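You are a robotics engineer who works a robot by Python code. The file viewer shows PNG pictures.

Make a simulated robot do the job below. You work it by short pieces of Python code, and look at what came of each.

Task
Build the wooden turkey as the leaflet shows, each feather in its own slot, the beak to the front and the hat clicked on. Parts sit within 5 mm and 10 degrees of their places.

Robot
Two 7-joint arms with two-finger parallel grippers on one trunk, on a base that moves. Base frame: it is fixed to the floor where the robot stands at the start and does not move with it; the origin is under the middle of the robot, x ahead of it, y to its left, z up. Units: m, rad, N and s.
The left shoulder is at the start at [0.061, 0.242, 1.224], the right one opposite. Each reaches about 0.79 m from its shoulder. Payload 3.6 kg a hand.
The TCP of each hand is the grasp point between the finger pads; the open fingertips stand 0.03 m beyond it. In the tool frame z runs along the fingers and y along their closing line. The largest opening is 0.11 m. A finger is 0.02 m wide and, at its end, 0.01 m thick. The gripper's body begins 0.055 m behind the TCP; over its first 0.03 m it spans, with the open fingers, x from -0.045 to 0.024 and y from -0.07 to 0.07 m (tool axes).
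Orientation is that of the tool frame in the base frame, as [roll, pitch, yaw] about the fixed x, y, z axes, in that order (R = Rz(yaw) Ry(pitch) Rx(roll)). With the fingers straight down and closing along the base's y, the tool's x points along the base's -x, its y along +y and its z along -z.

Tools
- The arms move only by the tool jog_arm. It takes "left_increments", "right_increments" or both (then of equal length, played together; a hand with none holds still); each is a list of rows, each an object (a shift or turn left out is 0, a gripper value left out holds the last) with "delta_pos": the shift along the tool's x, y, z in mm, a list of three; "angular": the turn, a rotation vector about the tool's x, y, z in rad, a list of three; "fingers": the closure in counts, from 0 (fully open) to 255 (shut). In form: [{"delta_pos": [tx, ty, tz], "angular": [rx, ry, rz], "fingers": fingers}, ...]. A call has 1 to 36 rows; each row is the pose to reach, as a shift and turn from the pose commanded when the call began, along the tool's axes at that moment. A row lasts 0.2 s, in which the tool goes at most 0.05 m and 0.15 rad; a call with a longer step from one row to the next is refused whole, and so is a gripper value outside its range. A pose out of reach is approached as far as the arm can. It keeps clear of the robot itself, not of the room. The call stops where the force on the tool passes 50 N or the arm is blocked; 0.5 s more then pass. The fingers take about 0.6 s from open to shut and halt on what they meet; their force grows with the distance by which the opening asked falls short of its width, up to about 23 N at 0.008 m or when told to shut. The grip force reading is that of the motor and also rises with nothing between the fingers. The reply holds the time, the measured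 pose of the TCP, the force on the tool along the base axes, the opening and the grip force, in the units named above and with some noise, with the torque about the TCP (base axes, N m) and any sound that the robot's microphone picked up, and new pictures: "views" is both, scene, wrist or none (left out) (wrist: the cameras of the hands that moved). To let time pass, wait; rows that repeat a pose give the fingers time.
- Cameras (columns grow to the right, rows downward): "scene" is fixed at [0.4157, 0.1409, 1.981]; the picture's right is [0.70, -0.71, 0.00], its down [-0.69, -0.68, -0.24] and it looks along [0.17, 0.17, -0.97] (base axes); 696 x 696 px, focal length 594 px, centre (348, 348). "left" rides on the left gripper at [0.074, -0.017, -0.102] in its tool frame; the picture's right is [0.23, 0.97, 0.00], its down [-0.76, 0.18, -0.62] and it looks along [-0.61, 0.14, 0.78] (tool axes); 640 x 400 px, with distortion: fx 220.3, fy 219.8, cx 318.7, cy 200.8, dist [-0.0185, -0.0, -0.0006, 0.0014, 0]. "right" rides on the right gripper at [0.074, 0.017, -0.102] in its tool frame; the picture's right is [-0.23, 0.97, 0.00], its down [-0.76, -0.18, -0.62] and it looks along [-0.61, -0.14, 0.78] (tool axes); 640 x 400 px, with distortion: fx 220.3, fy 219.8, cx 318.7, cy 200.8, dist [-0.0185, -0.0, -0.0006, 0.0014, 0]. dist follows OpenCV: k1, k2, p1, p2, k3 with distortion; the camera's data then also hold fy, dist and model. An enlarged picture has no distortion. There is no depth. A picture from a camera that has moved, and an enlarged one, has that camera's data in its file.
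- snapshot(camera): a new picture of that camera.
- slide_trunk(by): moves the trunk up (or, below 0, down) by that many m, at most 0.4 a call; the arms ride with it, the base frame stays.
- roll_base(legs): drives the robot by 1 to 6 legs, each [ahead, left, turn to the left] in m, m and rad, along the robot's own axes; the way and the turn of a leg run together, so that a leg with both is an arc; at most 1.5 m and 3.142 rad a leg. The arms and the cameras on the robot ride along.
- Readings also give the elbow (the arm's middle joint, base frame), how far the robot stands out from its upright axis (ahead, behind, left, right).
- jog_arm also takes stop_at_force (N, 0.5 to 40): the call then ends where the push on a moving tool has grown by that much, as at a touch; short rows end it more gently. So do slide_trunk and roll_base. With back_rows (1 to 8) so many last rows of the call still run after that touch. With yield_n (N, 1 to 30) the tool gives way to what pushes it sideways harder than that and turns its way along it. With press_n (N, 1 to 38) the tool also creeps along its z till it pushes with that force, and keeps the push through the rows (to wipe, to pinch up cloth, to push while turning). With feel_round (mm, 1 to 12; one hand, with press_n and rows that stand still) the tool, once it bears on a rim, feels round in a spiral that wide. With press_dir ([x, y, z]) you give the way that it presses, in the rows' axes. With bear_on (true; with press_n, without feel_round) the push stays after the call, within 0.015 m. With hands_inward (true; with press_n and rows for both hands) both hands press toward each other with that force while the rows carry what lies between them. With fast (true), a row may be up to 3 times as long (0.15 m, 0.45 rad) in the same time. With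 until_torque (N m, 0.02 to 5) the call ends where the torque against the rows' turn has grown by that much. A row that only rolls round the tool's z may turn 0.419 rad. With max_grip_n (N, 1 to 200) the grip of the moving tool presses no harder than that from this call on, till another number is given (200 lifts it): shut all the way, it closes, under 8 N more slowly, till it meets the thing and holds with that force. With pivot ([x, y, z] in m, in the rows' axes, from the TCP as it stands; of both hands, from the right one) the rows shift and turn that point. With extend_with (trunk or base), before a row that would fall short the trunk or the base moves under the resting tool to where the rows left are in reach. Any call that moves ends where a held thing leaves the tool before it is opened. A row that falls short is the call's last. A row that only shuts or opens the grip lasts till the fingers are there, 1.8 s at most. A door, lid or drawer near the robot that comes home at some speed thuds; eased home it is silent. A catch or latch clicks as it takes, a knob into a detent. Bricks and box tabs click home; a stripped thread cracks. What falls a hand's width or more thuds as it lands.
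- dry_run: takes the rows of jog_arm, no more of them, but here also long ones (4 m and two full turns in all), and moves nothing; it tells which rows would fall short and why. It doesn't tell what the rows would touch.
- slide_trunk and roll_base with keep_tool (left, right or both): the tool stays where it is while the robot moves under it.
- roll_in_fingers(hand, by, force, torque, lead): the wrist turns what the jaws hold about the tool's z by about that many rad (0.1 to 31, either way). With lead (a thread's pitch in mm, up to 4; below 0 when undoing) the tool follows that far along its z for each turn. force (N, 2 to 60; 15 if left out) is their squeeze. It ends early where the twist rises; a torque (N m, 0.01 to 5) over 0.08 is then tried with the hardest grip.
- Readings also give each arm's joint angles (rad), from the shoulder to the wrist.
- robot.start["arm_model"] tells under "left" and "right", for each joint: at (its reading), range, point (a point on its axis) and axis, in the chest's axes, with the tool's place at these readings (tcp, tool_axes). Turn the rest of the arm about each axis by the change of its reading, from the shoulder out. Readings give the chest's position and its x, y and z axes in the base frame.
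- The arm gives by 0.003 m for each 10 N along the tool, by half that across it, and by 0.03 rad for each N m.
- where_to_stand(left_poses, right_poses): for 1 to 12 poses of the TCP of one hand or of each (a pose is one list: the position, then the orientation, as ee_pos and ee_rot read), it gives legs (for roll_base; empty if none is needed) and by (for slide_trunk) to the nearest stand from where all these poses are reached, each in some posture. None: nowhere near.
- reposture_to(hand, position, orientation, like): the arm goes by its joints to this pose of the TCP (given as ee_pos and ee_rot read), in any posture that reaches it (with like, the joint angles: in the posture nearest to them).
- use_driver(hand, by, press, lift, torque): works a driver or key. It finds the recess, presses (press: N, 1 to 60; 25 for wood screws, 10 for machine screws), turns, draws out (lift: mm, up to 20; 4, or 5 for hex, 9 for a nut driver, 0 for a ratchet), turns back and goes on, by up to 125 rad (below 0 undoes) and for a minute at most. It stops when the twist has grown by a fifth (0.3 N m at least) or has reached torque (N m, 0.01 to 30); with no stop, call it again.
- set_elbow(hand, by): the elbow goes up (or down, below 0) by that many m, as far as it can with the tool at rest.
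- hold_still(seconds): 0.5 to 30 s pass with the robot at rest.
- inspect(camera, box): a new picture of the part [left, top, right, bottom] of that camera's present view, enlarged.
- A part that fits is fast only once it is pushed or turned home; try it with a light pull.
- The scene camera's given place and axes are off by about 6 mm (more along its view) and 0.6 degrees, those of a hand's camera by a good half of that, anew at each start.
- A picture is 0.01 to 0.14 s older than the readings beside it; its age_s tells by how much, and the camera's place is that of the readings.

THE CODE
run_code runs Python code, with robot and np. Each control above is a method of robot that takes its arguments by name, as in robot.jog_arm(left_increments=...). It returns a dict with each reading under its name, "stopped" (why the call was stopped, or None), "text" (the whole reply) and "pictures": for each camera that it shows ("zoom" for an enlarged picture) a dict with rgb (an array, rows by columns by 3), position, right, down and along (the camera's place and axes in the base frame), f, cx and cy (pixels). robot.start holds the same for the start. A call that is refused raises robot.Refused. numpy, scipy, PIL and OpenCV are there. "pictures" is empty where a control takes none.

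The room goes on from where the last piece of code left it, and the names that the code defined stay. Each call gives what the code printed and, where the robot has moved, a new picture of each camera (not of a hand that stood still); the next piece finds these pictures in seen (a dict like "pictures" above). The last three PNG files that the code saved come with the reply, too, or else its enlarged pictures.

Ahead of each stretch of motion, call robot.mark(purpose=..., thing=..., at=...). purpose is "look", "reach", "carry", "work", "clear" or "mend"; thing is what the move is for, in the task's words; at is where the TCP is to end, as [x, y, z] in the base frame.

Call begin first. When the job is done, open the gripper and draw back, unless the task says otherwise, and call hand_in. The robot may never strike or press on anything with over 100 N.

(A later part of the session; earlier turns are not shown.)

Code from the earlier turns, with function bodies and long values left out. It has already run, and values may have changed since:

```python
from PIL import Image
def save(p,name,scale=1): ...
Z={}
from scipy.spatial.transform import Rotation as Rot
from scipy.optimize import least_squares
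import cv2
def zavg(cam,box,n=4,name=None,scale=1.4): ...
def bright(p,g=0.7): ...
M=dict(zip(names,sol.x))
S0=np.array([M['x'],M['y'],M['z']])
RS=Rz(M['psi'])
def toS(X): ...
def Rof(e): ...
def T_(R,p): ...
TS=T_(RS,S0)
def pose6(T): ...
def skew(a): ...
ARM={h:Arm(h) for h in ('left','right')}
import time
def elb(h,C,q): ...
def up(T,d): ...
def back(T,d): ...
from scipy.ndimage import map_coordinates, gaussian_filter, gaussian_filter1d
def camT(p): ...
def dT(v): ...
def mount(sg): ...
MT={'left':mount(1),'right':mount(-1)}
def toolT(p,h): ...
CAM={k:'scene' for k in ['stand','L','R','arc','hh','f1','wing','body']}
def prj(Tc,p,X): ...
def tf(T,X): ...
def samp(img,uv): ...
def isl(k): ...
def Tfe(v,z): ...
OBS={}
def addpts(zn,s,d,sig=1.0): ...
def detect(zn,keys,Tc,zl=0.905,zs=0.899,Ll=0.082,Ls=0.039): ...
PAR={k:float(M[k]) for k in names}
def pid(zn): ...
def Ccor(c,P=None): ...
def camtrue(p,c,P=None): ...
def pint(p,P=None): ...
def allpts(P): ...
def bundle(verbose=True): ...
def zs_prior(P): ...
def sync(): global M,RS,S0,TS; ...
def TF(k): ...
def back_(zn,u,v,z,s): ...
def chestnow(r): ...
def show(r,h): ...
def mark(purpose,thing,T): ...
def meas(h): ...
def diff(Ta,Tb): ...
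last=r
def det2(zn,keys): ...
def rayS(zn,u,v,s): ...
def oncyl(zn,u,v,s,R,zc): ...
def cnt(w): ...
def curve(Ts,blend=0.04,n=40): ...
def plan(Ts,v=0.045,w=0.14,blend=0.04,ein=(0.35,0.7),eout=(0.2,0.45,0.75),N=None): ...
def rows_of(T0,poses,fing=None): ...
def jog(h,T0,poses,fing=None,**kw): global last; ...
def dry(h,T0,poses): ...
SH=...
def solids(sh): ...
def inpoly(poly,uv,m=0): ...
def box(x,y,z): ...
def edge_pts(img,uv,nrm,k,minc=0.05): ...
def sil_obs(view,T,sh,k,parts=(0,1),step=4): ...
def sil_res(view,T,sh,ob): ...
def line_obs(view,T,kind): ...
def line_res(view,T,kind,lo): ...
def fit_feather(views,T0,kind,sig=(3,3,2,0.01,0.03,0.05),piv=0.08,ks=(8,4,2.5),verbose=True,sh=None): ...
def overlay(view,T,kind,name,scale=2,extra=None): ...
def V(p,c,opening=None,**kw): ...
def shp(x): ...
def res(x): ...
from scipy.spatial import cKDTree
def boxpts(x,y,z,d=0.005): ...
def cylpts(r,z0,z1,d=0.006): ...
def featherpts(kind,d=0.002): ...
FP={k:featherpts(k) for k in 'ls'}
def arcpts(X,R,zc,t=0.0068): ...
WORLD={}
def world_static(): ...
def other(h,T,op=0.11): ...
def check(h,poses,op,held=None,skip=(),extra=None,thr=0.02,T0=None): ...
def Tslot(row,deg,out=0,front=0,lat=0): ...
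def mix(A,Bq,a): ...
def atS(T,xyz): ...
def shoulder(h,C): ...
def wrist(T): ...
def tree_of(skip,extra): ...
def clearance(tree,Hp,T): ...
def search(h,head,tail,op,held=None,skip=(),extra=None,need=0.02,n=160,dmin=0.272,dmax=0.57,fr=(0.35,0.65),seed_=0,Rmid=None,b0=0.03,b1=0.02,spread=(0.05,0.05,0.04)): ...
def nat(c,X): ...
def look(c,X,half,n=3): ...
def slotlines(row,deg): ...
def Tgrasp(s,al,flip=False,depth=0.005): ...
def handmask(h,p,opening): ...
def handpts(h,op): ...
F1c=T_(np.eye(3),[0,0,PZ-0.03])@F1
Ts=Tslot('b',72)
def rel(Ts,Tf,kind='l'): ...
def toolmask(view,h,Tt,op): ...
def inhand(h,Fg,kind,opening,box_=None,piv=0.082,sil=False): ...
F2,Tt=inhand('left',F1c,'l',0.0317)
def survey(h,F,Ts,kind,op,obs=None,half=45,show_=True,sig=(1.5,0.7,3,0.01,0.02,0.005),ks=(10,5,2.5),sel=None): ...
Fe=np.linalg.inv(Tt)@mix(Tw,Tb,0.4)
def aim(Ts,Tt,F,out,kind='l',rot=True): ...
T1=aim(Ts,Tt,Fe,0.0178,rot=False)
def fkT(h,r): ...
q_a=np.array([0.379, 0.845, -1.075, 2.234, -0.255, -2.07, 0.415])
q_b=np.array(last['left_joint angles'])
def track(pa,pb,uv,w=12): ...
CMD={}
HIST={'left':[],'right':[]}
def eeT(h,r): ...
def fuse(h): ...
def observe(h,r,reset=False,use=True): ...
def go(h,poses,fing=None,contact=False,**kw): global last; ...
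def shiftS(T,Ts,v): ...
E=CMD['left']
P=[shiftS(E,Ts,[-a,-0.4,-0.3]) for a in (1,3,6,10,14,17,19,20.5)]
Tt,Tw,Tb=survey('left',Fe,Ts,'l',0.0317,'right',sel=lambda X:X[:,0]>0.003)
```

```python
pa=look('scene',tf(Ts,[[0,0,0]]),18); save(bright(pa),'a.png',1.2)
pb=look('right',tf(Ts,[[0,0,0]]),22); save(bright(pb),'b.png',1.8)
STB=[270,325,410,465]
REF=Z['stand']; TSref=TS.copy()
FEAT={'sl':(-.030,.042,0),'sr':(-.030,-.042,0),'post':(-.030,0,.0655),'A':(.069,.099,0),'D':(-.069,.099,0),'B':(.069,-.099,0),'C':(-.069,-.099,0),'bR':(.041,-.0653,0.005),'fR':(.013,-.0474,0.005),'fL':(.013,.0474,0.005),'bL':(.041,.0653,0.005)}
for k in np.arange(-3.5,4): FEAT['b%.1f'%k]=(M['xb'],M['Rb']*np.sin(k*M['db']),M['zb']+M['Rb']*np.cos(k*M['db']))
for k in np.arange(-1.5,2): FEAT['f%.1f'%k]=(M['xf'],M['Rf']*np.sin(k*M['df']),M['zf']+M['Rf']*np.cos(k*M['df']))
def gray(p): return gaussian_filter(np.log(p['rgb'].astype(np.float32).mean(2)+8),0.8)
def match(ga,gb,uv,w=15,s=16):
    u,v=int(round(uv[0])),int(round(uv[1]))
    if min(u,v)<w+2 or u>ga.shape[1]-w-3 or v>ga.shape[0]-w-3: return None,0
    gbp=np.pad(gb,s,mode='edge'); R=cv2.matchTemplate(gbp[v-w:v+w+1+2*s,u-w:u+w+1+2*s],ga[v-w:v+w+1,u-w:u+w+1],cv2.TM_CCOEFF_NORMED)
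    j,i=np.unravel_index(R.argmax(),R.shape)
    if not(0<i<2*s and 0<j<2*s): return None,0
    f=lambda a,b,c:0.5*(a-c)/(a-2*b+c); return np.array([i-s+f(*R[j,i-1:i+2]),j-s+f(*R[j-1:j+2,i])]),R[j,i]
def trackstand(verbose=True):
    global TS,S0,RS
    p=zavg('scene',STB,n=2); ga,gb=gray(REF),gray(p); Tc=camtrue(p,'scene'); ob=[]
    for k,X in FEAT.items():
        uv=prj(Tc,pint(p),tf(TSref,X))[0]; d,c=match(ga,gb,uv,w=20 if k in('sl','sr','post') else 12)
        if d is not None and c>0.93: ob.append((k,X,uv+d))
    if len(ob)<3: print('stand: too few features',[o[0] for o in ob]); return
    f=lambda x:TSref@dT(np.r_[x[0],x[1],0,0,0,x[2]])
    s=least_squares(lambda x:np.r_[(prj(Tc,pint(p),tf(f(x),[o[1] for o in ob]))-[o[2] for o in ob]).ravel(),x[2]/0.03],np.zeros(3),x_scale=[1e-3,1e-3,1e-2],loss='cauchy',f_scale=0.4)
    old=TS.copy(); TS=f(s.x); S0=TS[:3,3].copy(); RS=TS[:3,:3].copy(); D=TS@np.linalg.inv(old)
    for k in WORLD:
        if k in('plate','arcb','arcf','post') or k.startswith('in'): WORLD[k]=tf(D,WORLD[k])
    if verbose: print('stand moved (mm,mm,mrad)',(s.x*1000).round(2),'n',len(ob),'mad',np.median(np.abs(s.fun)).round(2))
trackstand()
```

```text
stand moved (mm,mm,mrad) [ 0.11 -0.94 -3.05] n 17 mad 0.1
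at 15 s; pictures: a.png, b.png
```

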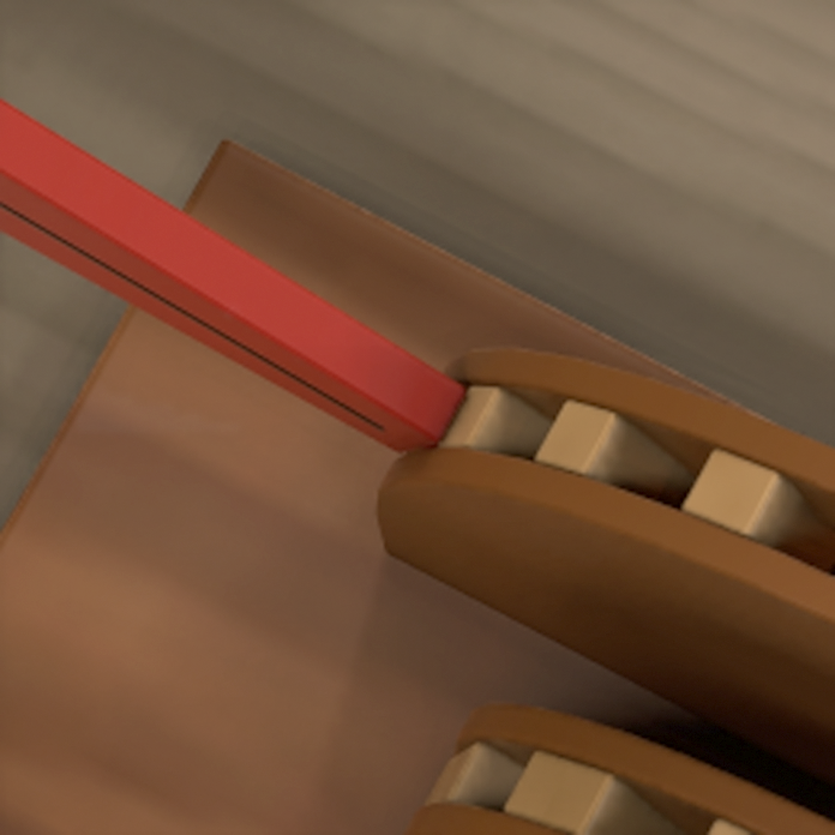

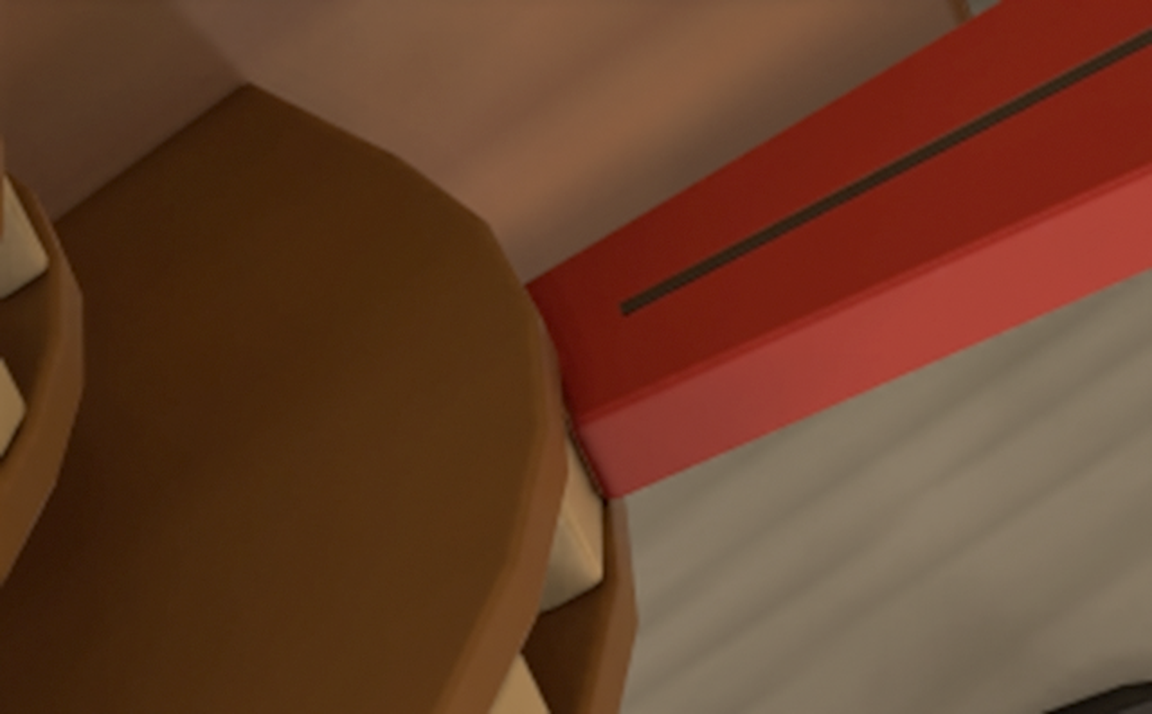

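```python
Ts=Tslot('b',72); E=CMD['left'].copy()
mark('work','long red feather',E)
r=go('left',[shiftS(E,Ts,[-1.5,0,0])]*2,contact=True,stop_at_force=10)
Tp=shiftS(E,Ts,[3.5,0,0])
r=go('left',[shiftS(E,Ts,[1.5,0,0]),Tp,Tp],contact=True)
pb=look('right',tf(Ts,[[0,0,0]]),22); save(bright(pb),'b.png',1.6); trackstand()
F3,_=inhand('left',Fe,'l',0.0317)
```

```text
t 15.9 stop None pos [0.5018, 0.4195, 0.9769] F [-2.5, 4.6, 2.1] Tq [0.04, 0.01, 0.05] open 0.0317 grip 22.6 q [0.414, 0.77, -1.084, 2.176, -0.262, -2.066, 0.38]
    ["left joints allow a turn about the tool's z of: [4.363, -3.491]"]
   F tool [ 5.5  0.5 -1.1]
   reading - estimate: ee [ 0.9  1.  -2.6 -1.6  3.4  1.2] cam [ 1.3 -1.3 -0.9  0.3  3.4  1.3] fk [ 2.7 -0.1 -2.  -1.4  4.4  1.8]
t 16.8 stop None pos [0.5015, 0.4246, 0.9772] F [0.5, -0.9, -1.4] Tq [0.13, 0.05, 0.0] open 0.0317 grip 23.2 q [0.408, 0.785, -1.08, 2.19, -0.258, -2.061, 0.379]
    ["left joints allow a turn about the tool's z of: [4.363, -3.491]"]
   F tool [-1.4 -1.   0.2]
   reading - estimate: ee [ 0.7 -0.3 -1.3 -0.4 -2.3  2.2] cam [-0.4  0.2 -0.5 -0.4 -3.6  3. ] fk [ 0.3  1.1 -2.6  1.2 -1.5  3.4]
stand moved (mm,mm,mrad) [ 0.16 -0.84 -3.24] n 17 mad 0.06
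in-hand shift (mm,mm,mrad) [ 0.32 -0.31 -2.44] ends [False, True]
at 17 s; pictures: scene, b.png
```

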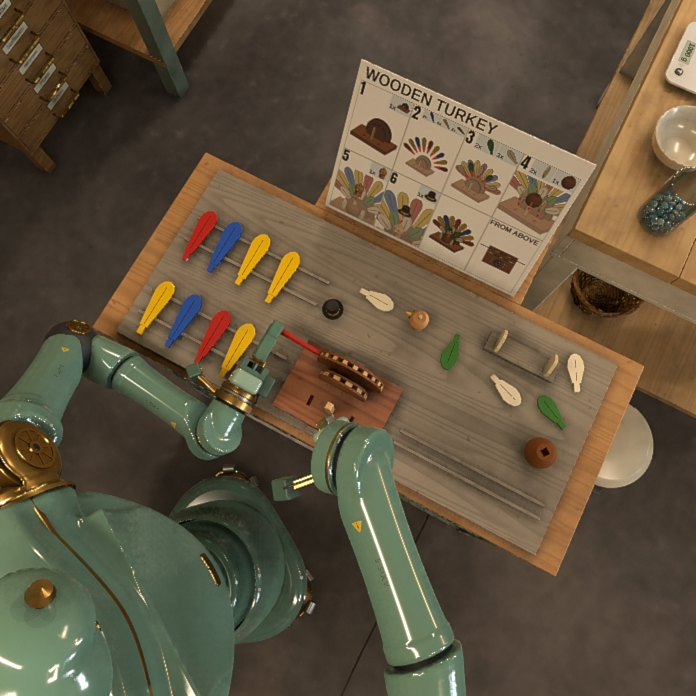

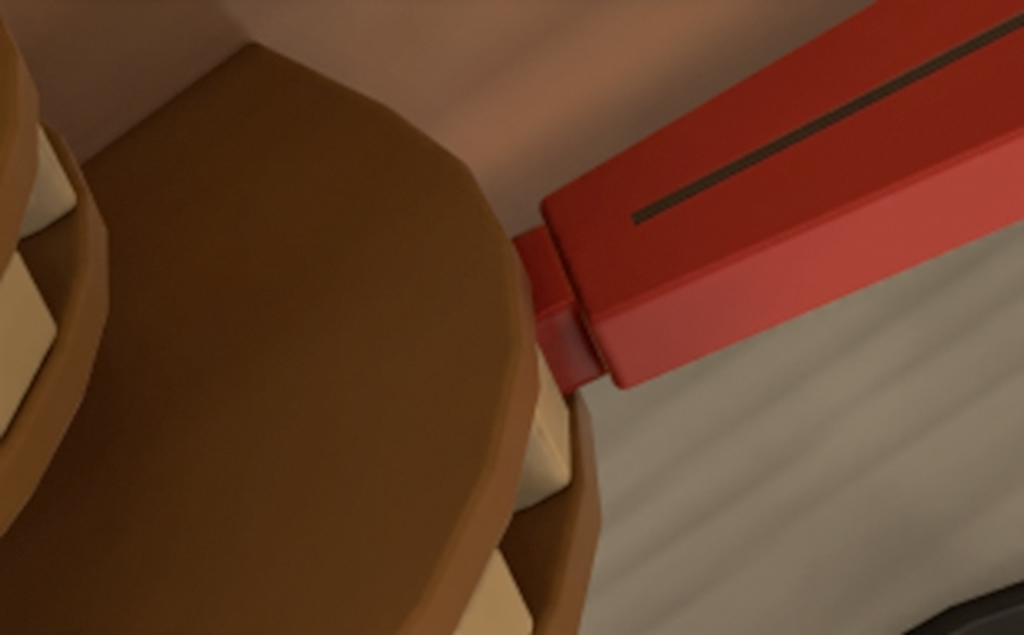

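```python
mark('work','long red feather',shiftS(E,Ts,[-2,0,0]))
r=go('left',[shiftS(E,Ts,[-a,0,0]) for a in(-1,1.5,3,4.5,6,7)],contact=True,stop_at_force=11)
pb=look('right',tf(Ts,[[0,0,0]]),22); save(bright(pb),'b.png',1.6); trackstand()
F3,_=inhand('left',Fe,'l',0.0317)
```

```text
t 18.5 stop stopped in row 6 (left hand): the force on the tool changed by as much as was asked; the commanded pose now lies on the row's line, as far along as the tool got pos [0.5033, 0.4224, 0.9759] F [-1.4, 4.3, 1.5] Tq [0.07, 0.0, 0.12] open 0.0317 grip 23.3 q [0.426, 0.771, -1.1, 2.168, -0.258, -2.082, 0.396]
    ["left joints allow a turn about the tool's z of: [4.363, -3.491]", "stopped in row 6 (left hand): the force on the tool changed by as much as was asked; the commanded pose now lies on the row's line, as far along as the tool got"]
   F tool [ 4.8  0.1 -0.1]
   reading - estimate: ee [ 0.7  0.4 -0.4 -0.1 -0.4 -1.1] cam [-0.7 -0.4  0.4  0.1  0.4  1.1] fk [-0.4  1.9 -1.3 -0.6  1.  -0.2]
stand moved (mm,mm,mrad) [ 0.73 -0.85 -9.77] n 17 mad 0.09
in-hand shift (mm,mm,mrad) [ 0.35 -0.31 -1.34] ends [False, True]
at 18 s; pictures: scene, b.png
```

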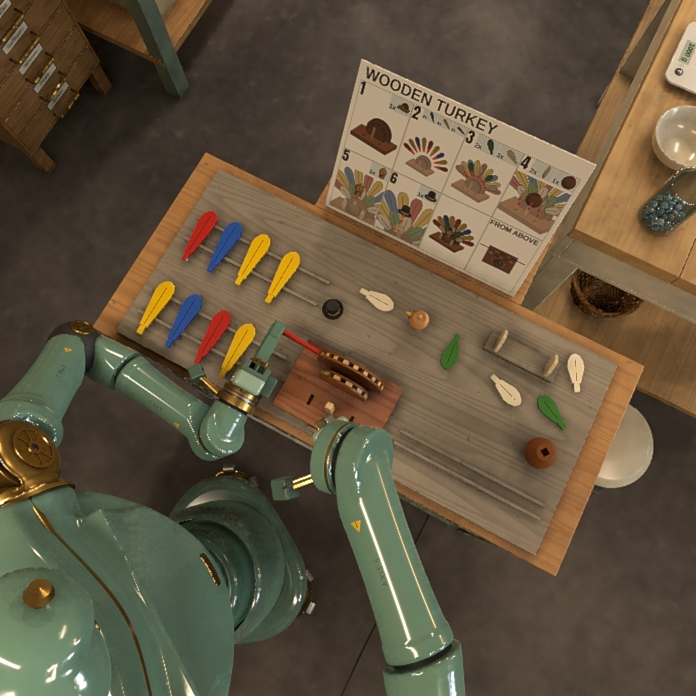

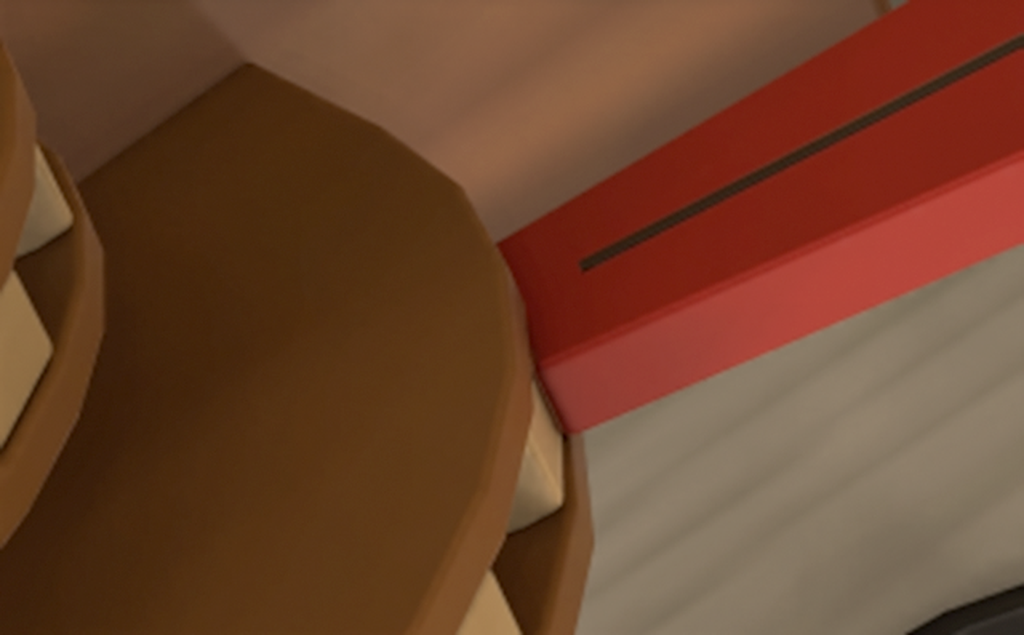

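```python
E=CMD['left'].copy(); Tb_=back(E,0.02)
mark('clear','long red feather',Tb_)
r=go('left',[E,mix(E,Tb_,0.4),Tb_],{0:cnt(0.048)})
trackstand(); Ts=Tslot('b',72)
def seated(row,deg,obs=None,show_=False,half=55):
    kind='l' if row=='b' else 's'; Ts=Tslot(row,deg); Xc=tf(Ts,[[0.05 if kind=='l' else 0.03,0,0]])
    vv=[toolmask(V(look('scene',Xc,half),'scene',minc=0.04,sel=lambda X:X[:,0]>0.004,parts=(0,)),'left',CMD['left'],last['left_opening'])]
    if obs: vv.append(toolmask(V(look(obs,Xc,90),obs,0.11,minc=0.04,sel=lambda X:X[:,0]>0.004,parts=(0,),line=True),'left',CMD['left'],last['left_opening']))
    T=fit_feather(vv,Ts,kind,sig=(1,0.3,0.3,0.03,0.04,0.05),piv=-0.008,ks=(14,6,2.5)); print(row,deg,rel(Ts,T,kind))
    if show_:
        for i,v in enumerate(vv): overlay(v,T,kind,'seat%d.png'%i,1.3)
    return T
Tin=seated('b',72,'right',True); WORLD['in72']=tf(Tin,FP['l'])
```

```text
t 20.2 stop None pos [0.4847, 0.4131, 0.9771] F [-0.3, 0.0, -0.1] Tq [-0.02, 0.0, -0.02] open 0.0476 grip 0.0 q [0.382, 0.754, -1.107, 2.21, -0.284, -2.121, 0.396]
    ["left joints allow a turn about the tool's z of: [4.189, -3.491]"]
   F tool [ 0.1 -0.1 -0.3]
   reading - estimate: ee [-1.2  0.9 -0.   0.7 -1.5 -2.1] cam [ 0.7 -0.1 -0.4  0.7 -1.4 -1.4] fk [ 0.8 -0.5 -0.7  0.7 -1.   0. ]
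stand moved (mm,mm,mrad) [ 0.73 -0.85 -9.75] n 17 mad 0.11
fit d(mm,mrad) [ 0.41 -1.77  0.38 -3.9  -7.75 65.8 ] sd [0.1  0.2  0.08 1.6  1.26 3.23] n [169, 151] mad [0.15, 0.28]
b 72 tenon(out,lat,front) [-15.64  -2.3    0.31] rot [-3.9 -7.7 65.8]
at 20 s; pictures: scene, left, seat0.png, seat1.png
```

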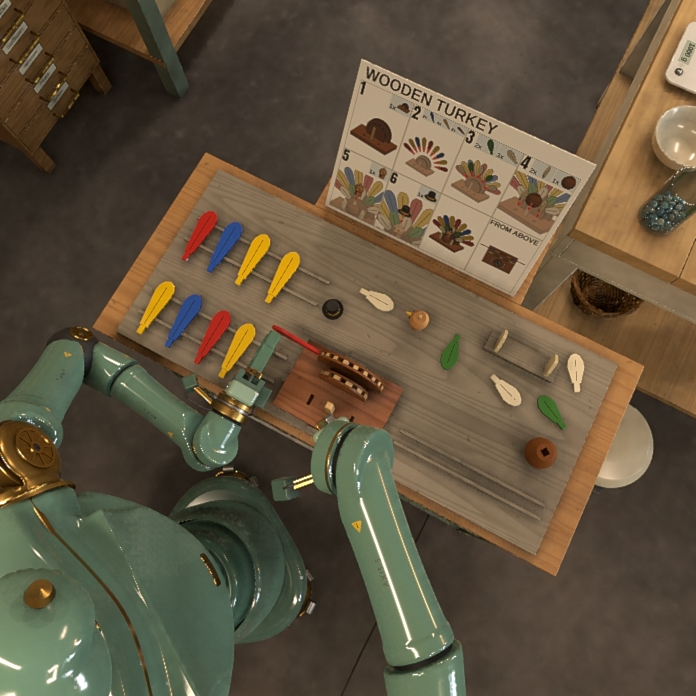

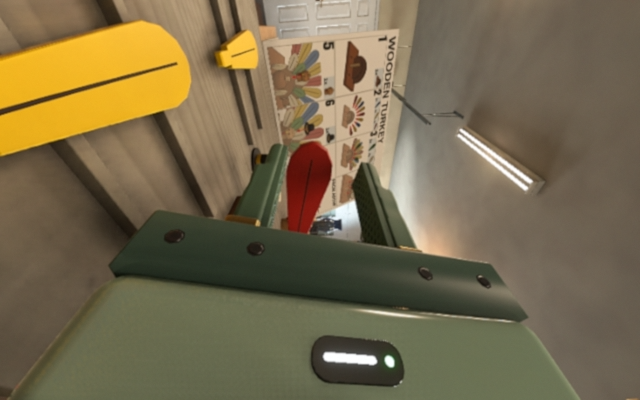

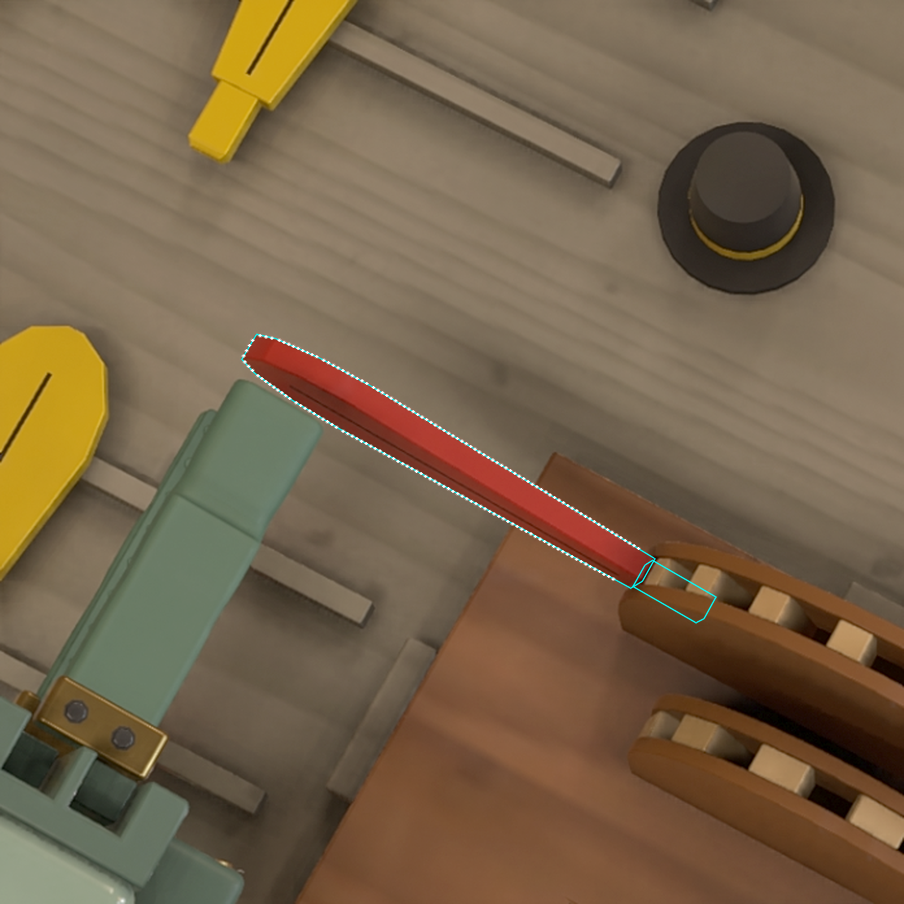

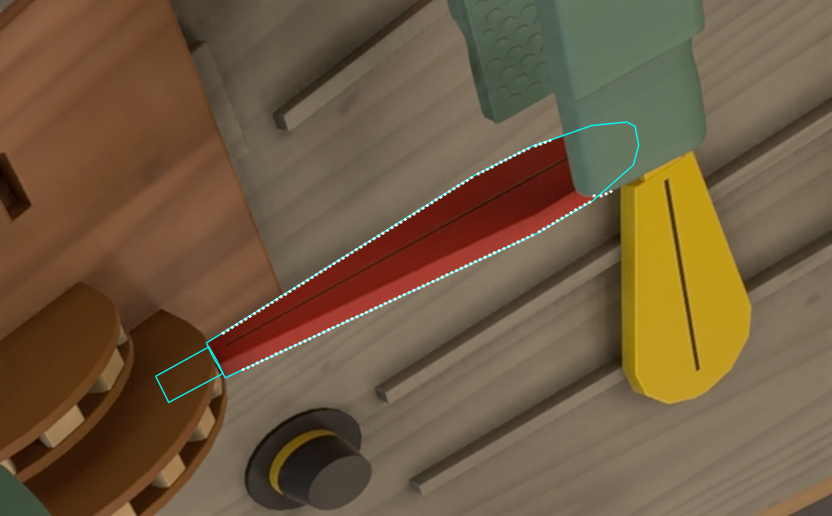

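```python
def search(h,head,tail,op,held=None,skip=(),extra=None,need=0.02,n=120,dmin=0.272,dmax=0.57,fr=(0.3,0.7),seed_=0,Rmid=None,b0=0.03,b1=0.02,spread=(0.05,0.05,0.04),c0=(0,0,0.02),**pk):
    C=chestnow(last); sh=shoulder(h,C)
    pts=np.concatenate([WORLD[k] for k in WORLD if k not in skip]+([extra] if extra is not None else [])); pts=pts[np.unique(np.round(pts/0.004).astype(int),axis=0,return_index=True)[1]]; tree=cKDTree(pts)
    Hp=np.concatenate(list(handpts(h,op).values())+([held] if held is not None else [])); Hp=Hp[np.unique(np.round(Hp/0.008).astype(int),axis=0,return_index=True)[1]]
    def clr(T):
        X=tf(T,Hp); d=tree.query(X,distance_upper_bound=need+0.001)[0].min(); Xs=(X-S0)@RS; on=(Xs[:,0]>-.1)&(Xs[:,0]<.33)&(np.abs(Xs[:,1])<.49)
        return min(d,need+0.001,Xs[on,2].min()+.0178 if on.any() else 1)
    A,Bq=head[-1],tail[0]; rg=np.random.default_rng(seed_); best=None; c0=np.r_[c0,np.mean(fr)]
    for i in range(n):
        x=c0+(rg.normal(size=4)*np.r_[spread,0.12]*(1 if i<n*0.5 else 0.35) if i else 0)
        if best is not None and i>=n*0.25: x=x-c0+best[1]
        x[3]=np.clip(x[3],*fr); Wm=mix(A,Bq,0.5); Wm[:3,:3]=mix(A,Bq,x[3])[:3,:3] if Rmid is None else Rmid; Wm[:3,3]+=RS@x[:3]
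        D,_=curve([A,Wm,Bq],blend=0.5,n=7)
        L=sum(np.linalg.norm(a[:3,3]-b[:3,3]) for a,b in zip(D[:-1],D[1:])); cost=L+0.1*abs(x[3]-0.5)
        dw=np.array([np.linalg.norm(wrist(T)-sh) for T in D]); cost+=8*max(0,min(dmin,dw[0],dw[-1])-dw.min())+8*max(0,dw.max()-max(dmax,dw[0],dw[-1]))
        if best is not None and cost>best[0]: continue
        cl=np.array([clr(T) for T in D]); lim=np.minimum(need,np.minimum(cl[0]+np.arange(len(D))*0.003,cl[-1]+np.arange(len(D))[::-1]*0.003)); cost+=10*np.maximum(0,lim-cl).max()+2*np.maximum(0,lim-cl).sum()
        if best is None or cost<best[0]: best=(cost,x,Wm,L,dw.min(),dw.max(),cl.min())
    print('search cost %.3f'%best[0],best[1].round(3),'L %.3f wrist %.3f..%.3f cl %.3f'%best[3:])
    return plan(head+[best[2]]+tail,blend=[b0]*(len(head)-1)+[0.5]+[b1]*(len(tail)-1),**pk)
def rollabout(Tf,ang): return Tf@T_(Rot.from_rotvec([ang,0,0]).as_matrix(),[0,0,0])
Tg=rollabout(TF('n2'),np.radians(-2.5))@Tgrasp(0.090,0,True,depth=0.0045); print(RS.T@Tg[:3,2])
check('left',[Tg,back(Tg,0.01),back(Tg,0.03)],0.048,skip=['n2'])
t=time.time(); E=CMD['left']; Th=back(Tg,0.03); Th[:3,3]+=RS@[0,0.005,0]
P=search('left',[E],[Th],0.048,extra=other('right',CMD['right']),need=0.015); print(time.time()-t)
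check('left',P,0.048,extra=other('right',CMD['right'])); dry('left',E,P); print(np.round([toS(T[:3,3]) for T in P],3))
```

```text
[ 0.0004 -0.0436 -0.999 ]
clear(3 rows) 0:fing-n3 3,fing-table 4,body-in72 5 | 1:fing-n3 3,fing-table 14,body-in72 12 | 2:fing-in72 18
search cost 0.216 [0.057 0.05  0.029 0.311] L 0.143 wrist 0.271..0.375 cl 0.012
5.74784779548645
clear(17 rows) 0:fing-in72 10 | 1:fing-in72 12
dry 17 every row is in reach
[[0.011 0.153 0.067]
 [0.022 0.166 0.07 ]
 [0.038 0.186 0.074]
 [0.051 0.202 0.077]
 [0.059 0.213 0.077]
 [0.062 0.22  0.076]
 [0.064 0.224 0.075]
 [0.063 0.226 0.072]
 [0.061 0.227 0.069]
 [0.058 0.227 0.065]
 [0.054 0.225 0.061]
 [0.049 0.224 0.057]
 [0.045 0.223 0.053]
 [0.041 0.221 0.049]
 [0.038 0.22  0.046]
 [0.036 0.22  0.045]
 [0.035 0.219 0.044]]
at 20 s; pictures: scene
```

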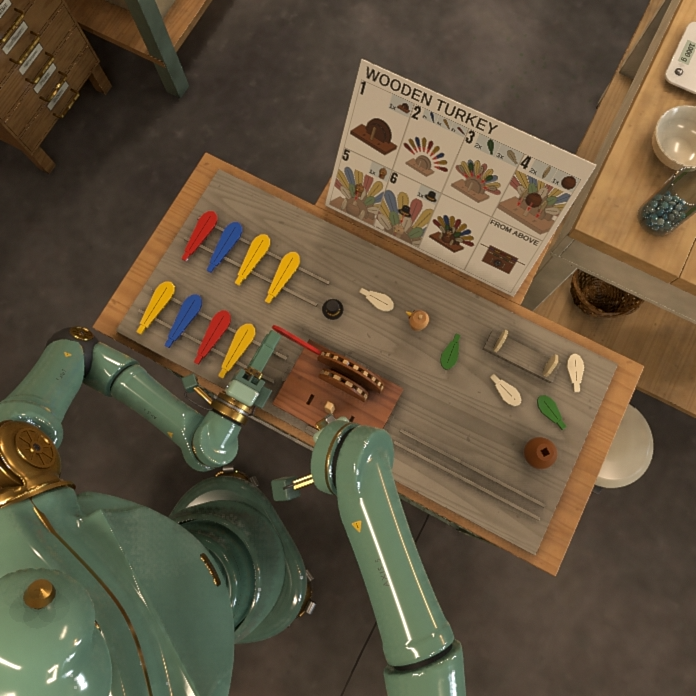

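```python
def relook(h,k,op,box_=None,name=None,apply=True,T=None):
    """see the lying feather from the hand; returns its pose in the frame of the commanded pose"""
    kind='l' if isl(k) else 's'; Tf=TF(k) if T is None else T
    p=zavg(h,box_,n=2) if box_ else look(h,tf(Tf,[[0.05 if kind=='l' else 0.02,0,0]]),95,n=2)
    v=V(p,h,op,line=True); v['Tc']=CMD[h]@MT[h]@Ccor(h)
    T=fit_feather([v],Tf,kind,sig=(3,3,1.5,0.002,0.002,0.02),piv=0.082 if kind=='l' else 0.03)
    if name: overlay(v,T,kind,name,1.6)
    return T
mark('reach','long yellow feather',Tg)
r=go('left',P,{0:cnt(0.042)})
Tf=relook('left','n2',0.042,name='ov.png')
```

```text
t 23.9 stop None pos [0.4914, 0.4926, 0.9535] F [-0.4, 0.0, 0.7] Tq [-0.03, 0.01, -0.01] open 0.0416 grip 0.0 q [1.033, 1.201, -1.058, 1.993, 1.93, -1.852, -1.312]
    ["left joints allow a turn about the tool's z of: [1.745, -4.363]"]
   F tool [-0.4 -0.1 -0.7]
   reading - estimate: ee [-0.6  0.3  1.1  0.1 -2.5  1.1] cam [ 0.2 -0.3 -0.3  3.  -3.5  1.5] fk [-1.2 -0.9 -0.6  1.5 -1.7  0.1]
fit d(mm,mrad) [ 0.12 -0.14  1.01 -0.94 -0.89  1.92] sd [0.12 0.06 0.24 2.55 2.39 0.97] n [170] mad [0.15]
at 24 s; pictures: scene, left, ov.png
```

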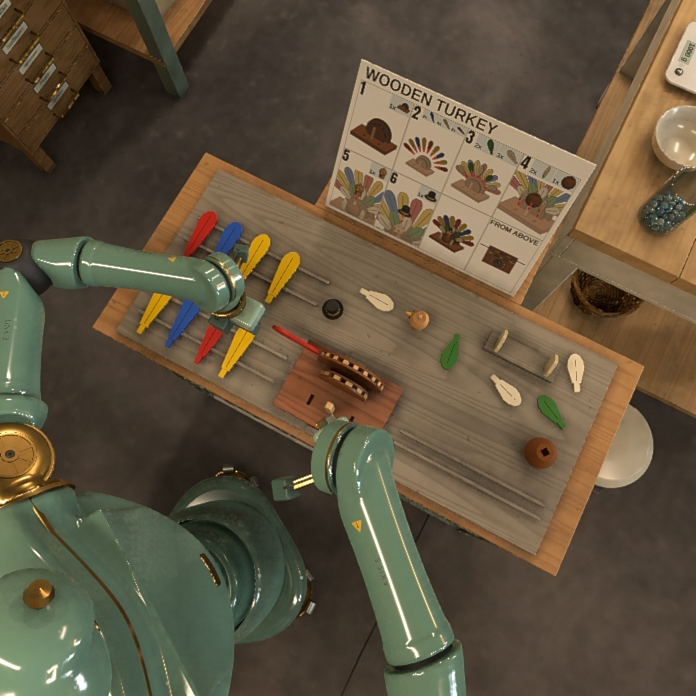

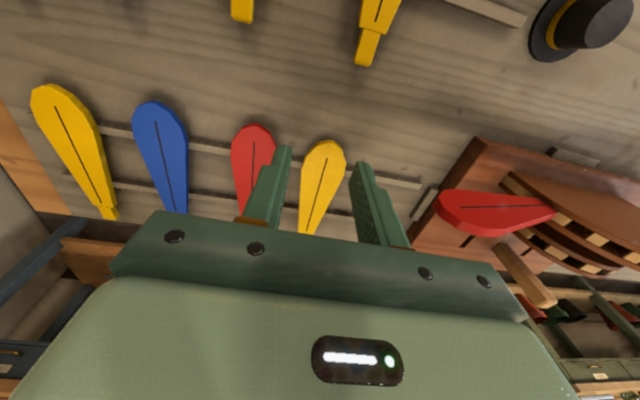

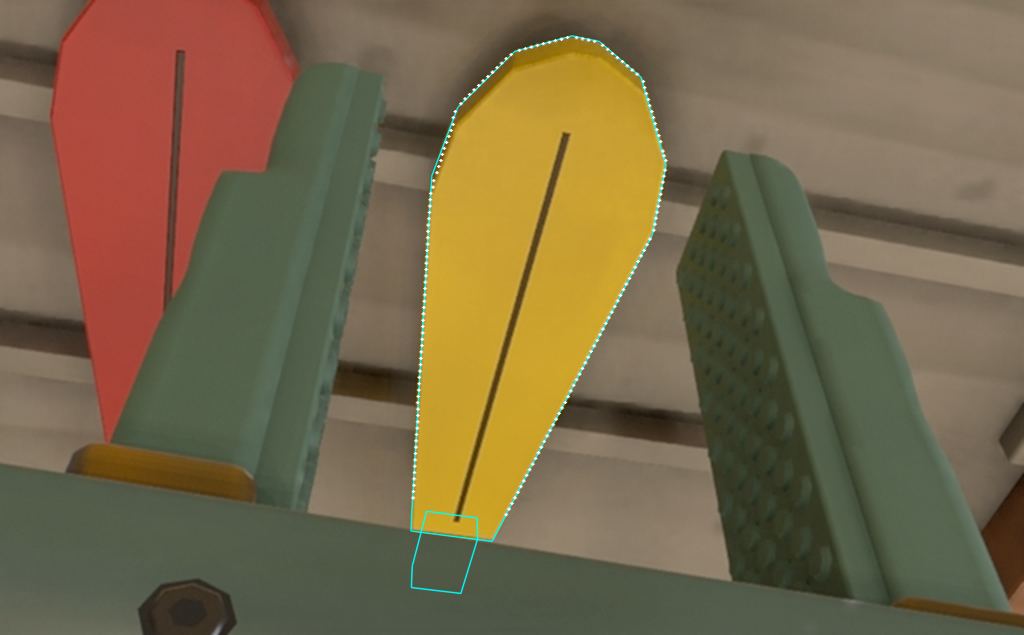

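```python
def inhand(h,Fg,kind,opening,box_=None,piv=0.082):
    p=zavg(h,box_ or [225,135,415,255],n=2); Tt=toolT(p,h); v=V(p,h,opening); T0=Tt@Fg; Pv=T_(np.eye(3),[piv,0,0]); Pi=np.linalg.inv(Pv)
    Tx=lambda x:T0@Pv@dT(np.r_[x[0],x[1],0,0,0,x[2]])@Pi; x=np.zeros(3)
    for it in range(2):
        lo=line_obs(v,Tx(x),kind); x=least_squares(lambda x:np.r_[line_res(v,Tx(x),kind,lo),x/[.003,.003,.1]],x,x_scale=[1e-3,1e-3,1e-2]).x
    print('in-hand shift (mm,mm,mrad)',(x*1000).round(2),'ends',[l is not None for l in lo[:2]])
    return np.linalg.inv(Tt)@Tx(x)
Tg=rollabout(Tf,np.radians(-2.5))@Tgrasp(0.090,0,True,depth=0.0047)
E=CMD['left']; P=plan([E,back(Tg,0.014),Tg],v=0.016,blend=0.01,ein=(0.6,),eout=(0.35,0.7))
check('left',P,0.042,skip=['n2'],thr=0.012)
r=go('left',P+[Tg],{len(P):255}); del WORLD['n2']
Fh=inhand('left',np.linalg.inv(Tg)@rollabout(Tf,np.radians(-1.5)),'l',r['left_opening'])
trackstand()
def carry_plan(h,F,k_kind,row_,deg,op,lift=0.02,out0=0.0195,out1=0.036,front1=0.012,oh=None,**kw):
    E=CMD[h]; Fi=np.linalg.inv(F); Tpre=Tslot(row_,deg,out0)@Fi; W1=Tslot(row_,deg,out1,front1)@Fi
    oh='right' if h=='left' else 'left'; ex=other(oh,CMD[oh]); held=tf(F,FP[k_kind])
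    P=search(h,[E,up(E,lift)],[W1,Tpre],op,held=held,extra=ex,**kw)
    check(h,P,op,held=held,extra=ex,thr=0.015); ok=dry(h,E,P); return P,ok
P,ok=carry_plan('left',Fh,'l','b',54,0.032,front1=0.004,c0=(0.03,0.02,0.04))
print(np.round([toS(T[:3,3]) for T in P],3))
```

```text
clear(4 rows) 1:fing-n3 7 | 2:fing-rails 5,fing-table 9,body-in72 8 | 3:fing-rails 5,fing-table 5,body-in72 5
t 25.6 stop None pos [0.4932, 0.4869, 0.925] F [-0.2, -0.3, -0.3] Tq [-0.01, -0.01, 0.01] open 0.0316 grip 22.9 q [0.977, 1.157, -1.073, 1.958, 1.834, -1.791, -1.335]
    ["left joints allow a turn about the tool's z of: [1.745, -4.363]"]
   F tool [-0.3  0.2  0.3]
   reading - estimate: ee [-0.6 -0.   0.4  5.  -1.3  1.2] cam [-0.5  0.2  1.4  5.1 -0.6  3.2] fk [-1.7  0.2  0.   4.  -1.3  1.8]
in-hand shift (mm,mm,mrad) [ -1.34  -0.55 -10.14] ends [False, True]
stand moved (mm,mm,mrad) [ 0.72 -0.85 -9.61] n 17 mad 0.09
search cost 0.377 [0.153 0.04  0.119 0.7  ] L 0.322 wrist 0.273..0.379 cl 0.012
clear(16 rows) 0:fing-n3 14 | 13:held-in72 13 | 14:held-in72 10 | 15:held-arcb 3
dry 16 every row is in reach
[[0.036 0.213 0.03 ]
 [0.047 0.214 0.048]
 [0.064 0.215 0.067]
 [0.08  0.217 0.086]
 [0.097 0.218 0.105]
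 [0.113 0.219 0.124]
 [0.127 0.22  0.141]
 [0.137 0.219 0.156]
 [0.143 0.216 0.168]
 [0.141 0.212 0.175]
 [0.13  0.204 0.176]
 [0.102 0.191 0.166]
 [0.064 0.174 0.149]
 [0.035 0.162 0.137]
 [0.024 0.15  0.126]
 [0.026 0.143 0.121]]
at 26 s; pictures: scene, left, 360_zoom.png, 361_zoom.png, 362_zoom.png
```

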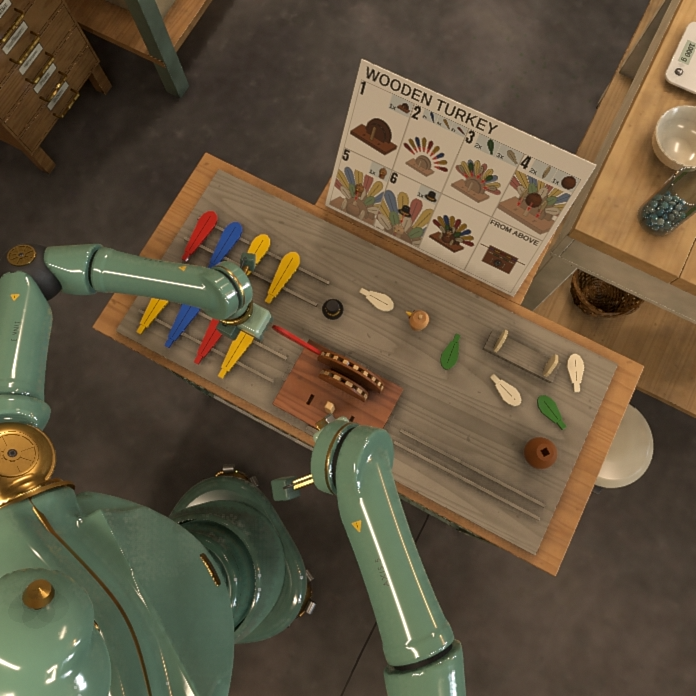

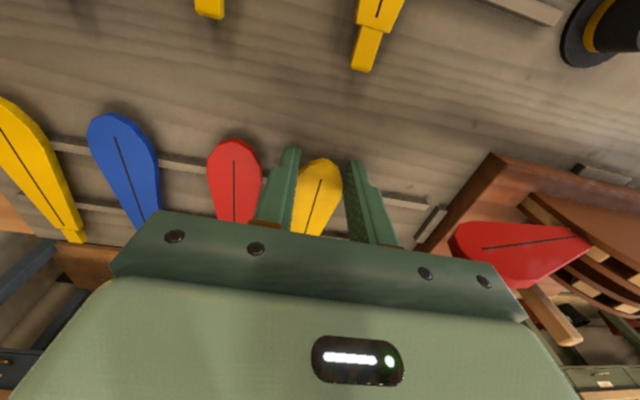

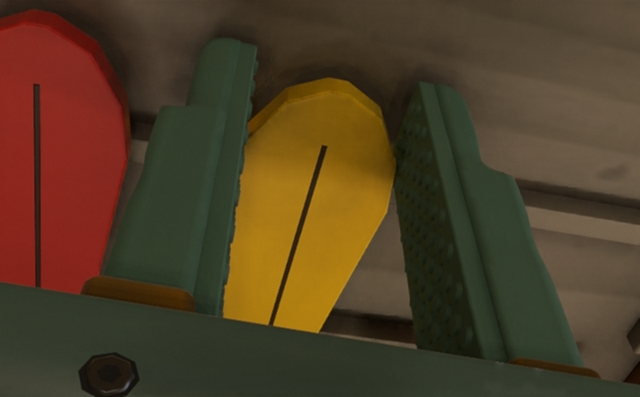

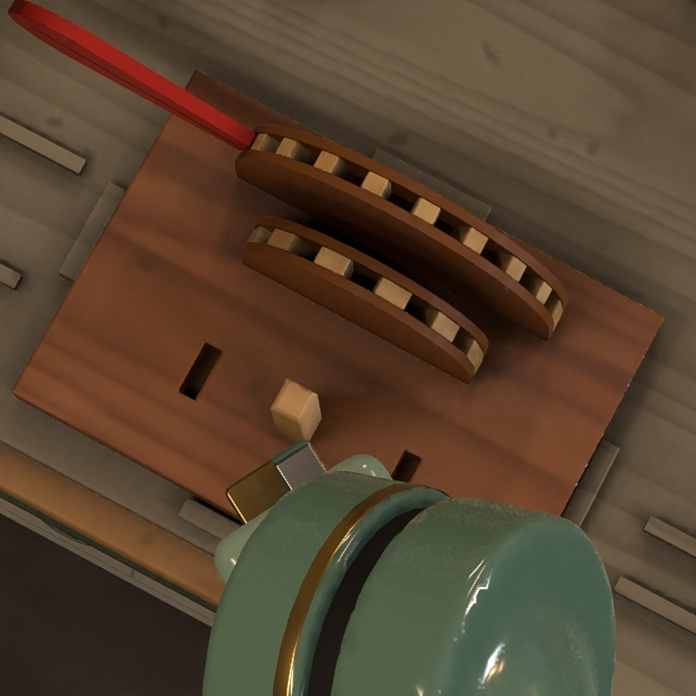

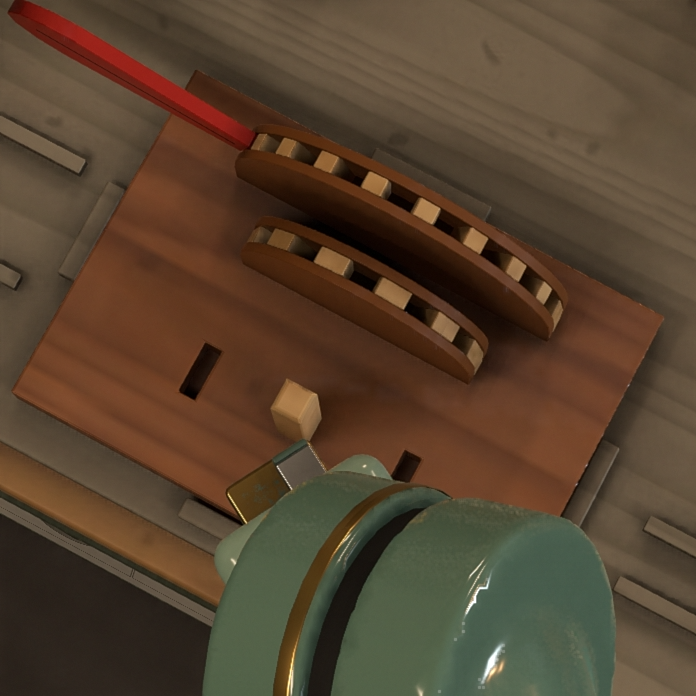

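```python
for j4 in(2.3,2.4,2.45,2.5):
    q=np.zeros(7);q[3]=j4;T,ps=ARM['left'].fk(q);print(j4,np.linalg.norm(wrist(T)-ps[1]).round(3),end='; ')
print()
def quiet():
    Image.new('RGB',(8,8)).save('_.png')
P,ok=carry_plan('left',Fh,'l','b',54,0.032,front1=0.0,out1=0.032,c0=(0.05,0.01,0.05),dmin=0.252,fr=(0.3,0.85),n=200,need=0.016)
print(np.round([toS(T[:3,3]) for T in P],3)); quiet()
```

```text
2.3 0.299; 2.4 0.273; 2.45 0.259; 2.5 0.246; 
search cost 0.256 [ 0.069 -0.018  0.132  0.567] L 0.246 wrist 0.253..0.379 cl 0.011
clear(16 rows) 0:fing-n3 14 | 2:fing-in72 15 | 13:held-in72 13 | 14:held-in72 10 | 15:held-arcb 3
dry 16 every row is in reach
[[0.035 0.213 0.03 ]
 [0.041 0.208 0.052]
 [0.05  0.202 0.076]
 [0.059 0.195 0.101]
 [0.068 0.189 0.125]
 [0.075 0.182 0.147]
 [0.08  0.177 0.165]
 [0.082 0.172 0.177]
 [0.081 0.167 0.184]
 [0.077 0.163 0.184]
 [0.068 0.16  0.176]
 [0.055 0.158 0.162]
 [0.042 0.156 0.147]
 [0.032 0.154 0.135]
 [0.026 0.15  0.126]
 [0.026 0.143 0.121]]
at 26 s; pictures: scene, _.png
```

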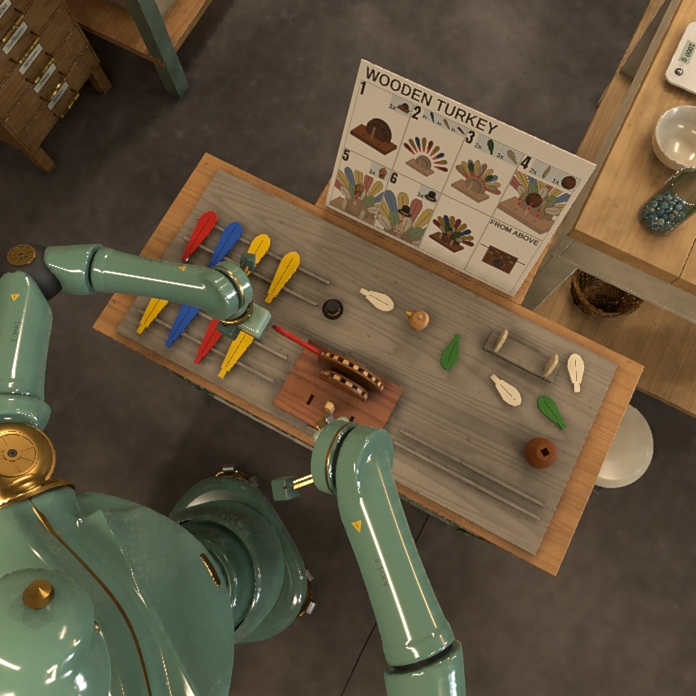

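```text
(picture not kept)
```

```python
def dense(T0,P,m=3):
    Q=[T0]+list(P); return [mix(a,b,(j+1)/m) for a,b in zip(Q[:-1],Q[1:]) for j in range(m)]
TC_R=camT(Z['r2'])@Ccor(pid('r2'))@Ccor('right')
def survey(h,F,Ts,kind,op,obs=None,half=45,show_=True,sig=(1.0,0.7,3,0.02,0.02,0.004),ks=(10,5,2.5),sel=None):
    Tt=CMD[h]; Tf=Tt@F; print('chain',rel(Ts,Tf,kind)); Xc=tf(Tf,[[0.025 if kind=='l' else 0.01,0,0]])
    vv=[toolmask(V(look('scene',Xc,half),'scene',minc=0.04),h,Tt,op)]
    if obs:
        v=V(look(obs,Xc,70),obs,0.11,minc=0.04,line=True); v['Tc']=TC_R; vv.append(toolmask(v,h,Tt,op))
    for v in vv:
        if sel: v['sel']=sel
    Tw=fit_feather(vv[:1],Tf,kind,sig=sig,ks=ks,piv=0.082 if kind=='l' else 0.03); print('scene',rel(Ts,Tw,kind)); Tb=Tw
    if obs: Tb=fit_feather(vv,Tw,kind,sig=(1.5,2,3,0.02,0.02,0.005),ks=(6,2.5)); print('both ',rel(Ts,Tb,kind))
    sl=[tf(Ts,[[0,-.0067,-.0033],[0,.0067,-.0033],[0,.0067,.0033],[0,-.0067,.0033],[0,-.0067,-.0033]])]
    if show_:
        overlay(vv[0],Tw,kind,'ovs.png',1.2,sl)
        if obs: overlay(vv[1],Tb,kind,'ovr.png',1.4,sl)
    return Tw,Tb
check('left',dense(CMD['left'],P),0.032,held=tf(Fh,FP['l']),thr=0.012)
mark('carry','long yellow feather',P[-1])
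r=go('left',P)
Fh=inhand('left',Fh,'l',r['left_opening']); trackstand(); Ts=Tslot('b',54)
Tw,Tb=survey('left',Fh,Ts,'l',0.0317,'right')
```

```text
clear(48 rows) 0:fing-rails 6,fing-table 10,body-in72 8,held-rails 6 | 1:fing-rails 10,held-rails 11 | 9:fing-in72 11 | 43:held-in72 11 | 44:held-in72 10 | 45:held-in72 9 | 46:held-arcb 6 | 47:held-arcb 3
t 29.1 stop None pos [0.5045, 0.4174, 1.0311] F [0.0, 0.0, -0.1] Tq [-0.02, -0.02, -0.01] open 0.0316 grip 23.4 q [0.648, 0.85, -1.237, 2.314, -0.007, -2.285, 0.148]
    ["left joints allow a turn about the tool's z of: [3.84, -4.014]"]
   F tool [-0.1 -0.1 -0. ]
   reading - estimate: ee [-0.4 -0.8 -0.8 -1.9  3.5 -0.2] cam [ 0.3  0.4  0.3 -0.1  1.9  1. ] fk [ 0.6  0.4 -1.8 -1.2  3.9  1.4]
in-hand shift (mm,mm,mrad) [-0.01  0.05  0.4 ] ends [False, True]
stand moved (mm,mm,mrad) [ 0.73 -0.85 -9.78] n 17 mad 0.12
chain tenon(out,lat,front) [3.41 0.07 0.05] rot [-0.3 -1.   0.3]
fit d(mm,mrad) [ 2.06  0.    0.72 22.45 -5.47  1.31] sd [0.42 0.69 0.15 1.78 1.17 4.3 ] n [175] mad [0.12]
scene tenon(out,lat,front) [ 5.48 -0.04  0.23] rot [22.2 -6.4  1.6]
fit d(mm,mrad) [ 0.    0.46 -0.13 -2.97  1.1   2.56] sd [0.1  0.11 0.06 1.4  1.11 2.19] n [175, 230] mad [0.2, 0.25]
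both  tenon(out,lat,front) [5.48 0.17 0.21] rot [19.2 -5.4  4.2]
at 29 s; pictures: scene, left, ovs.png, ovr.png
```

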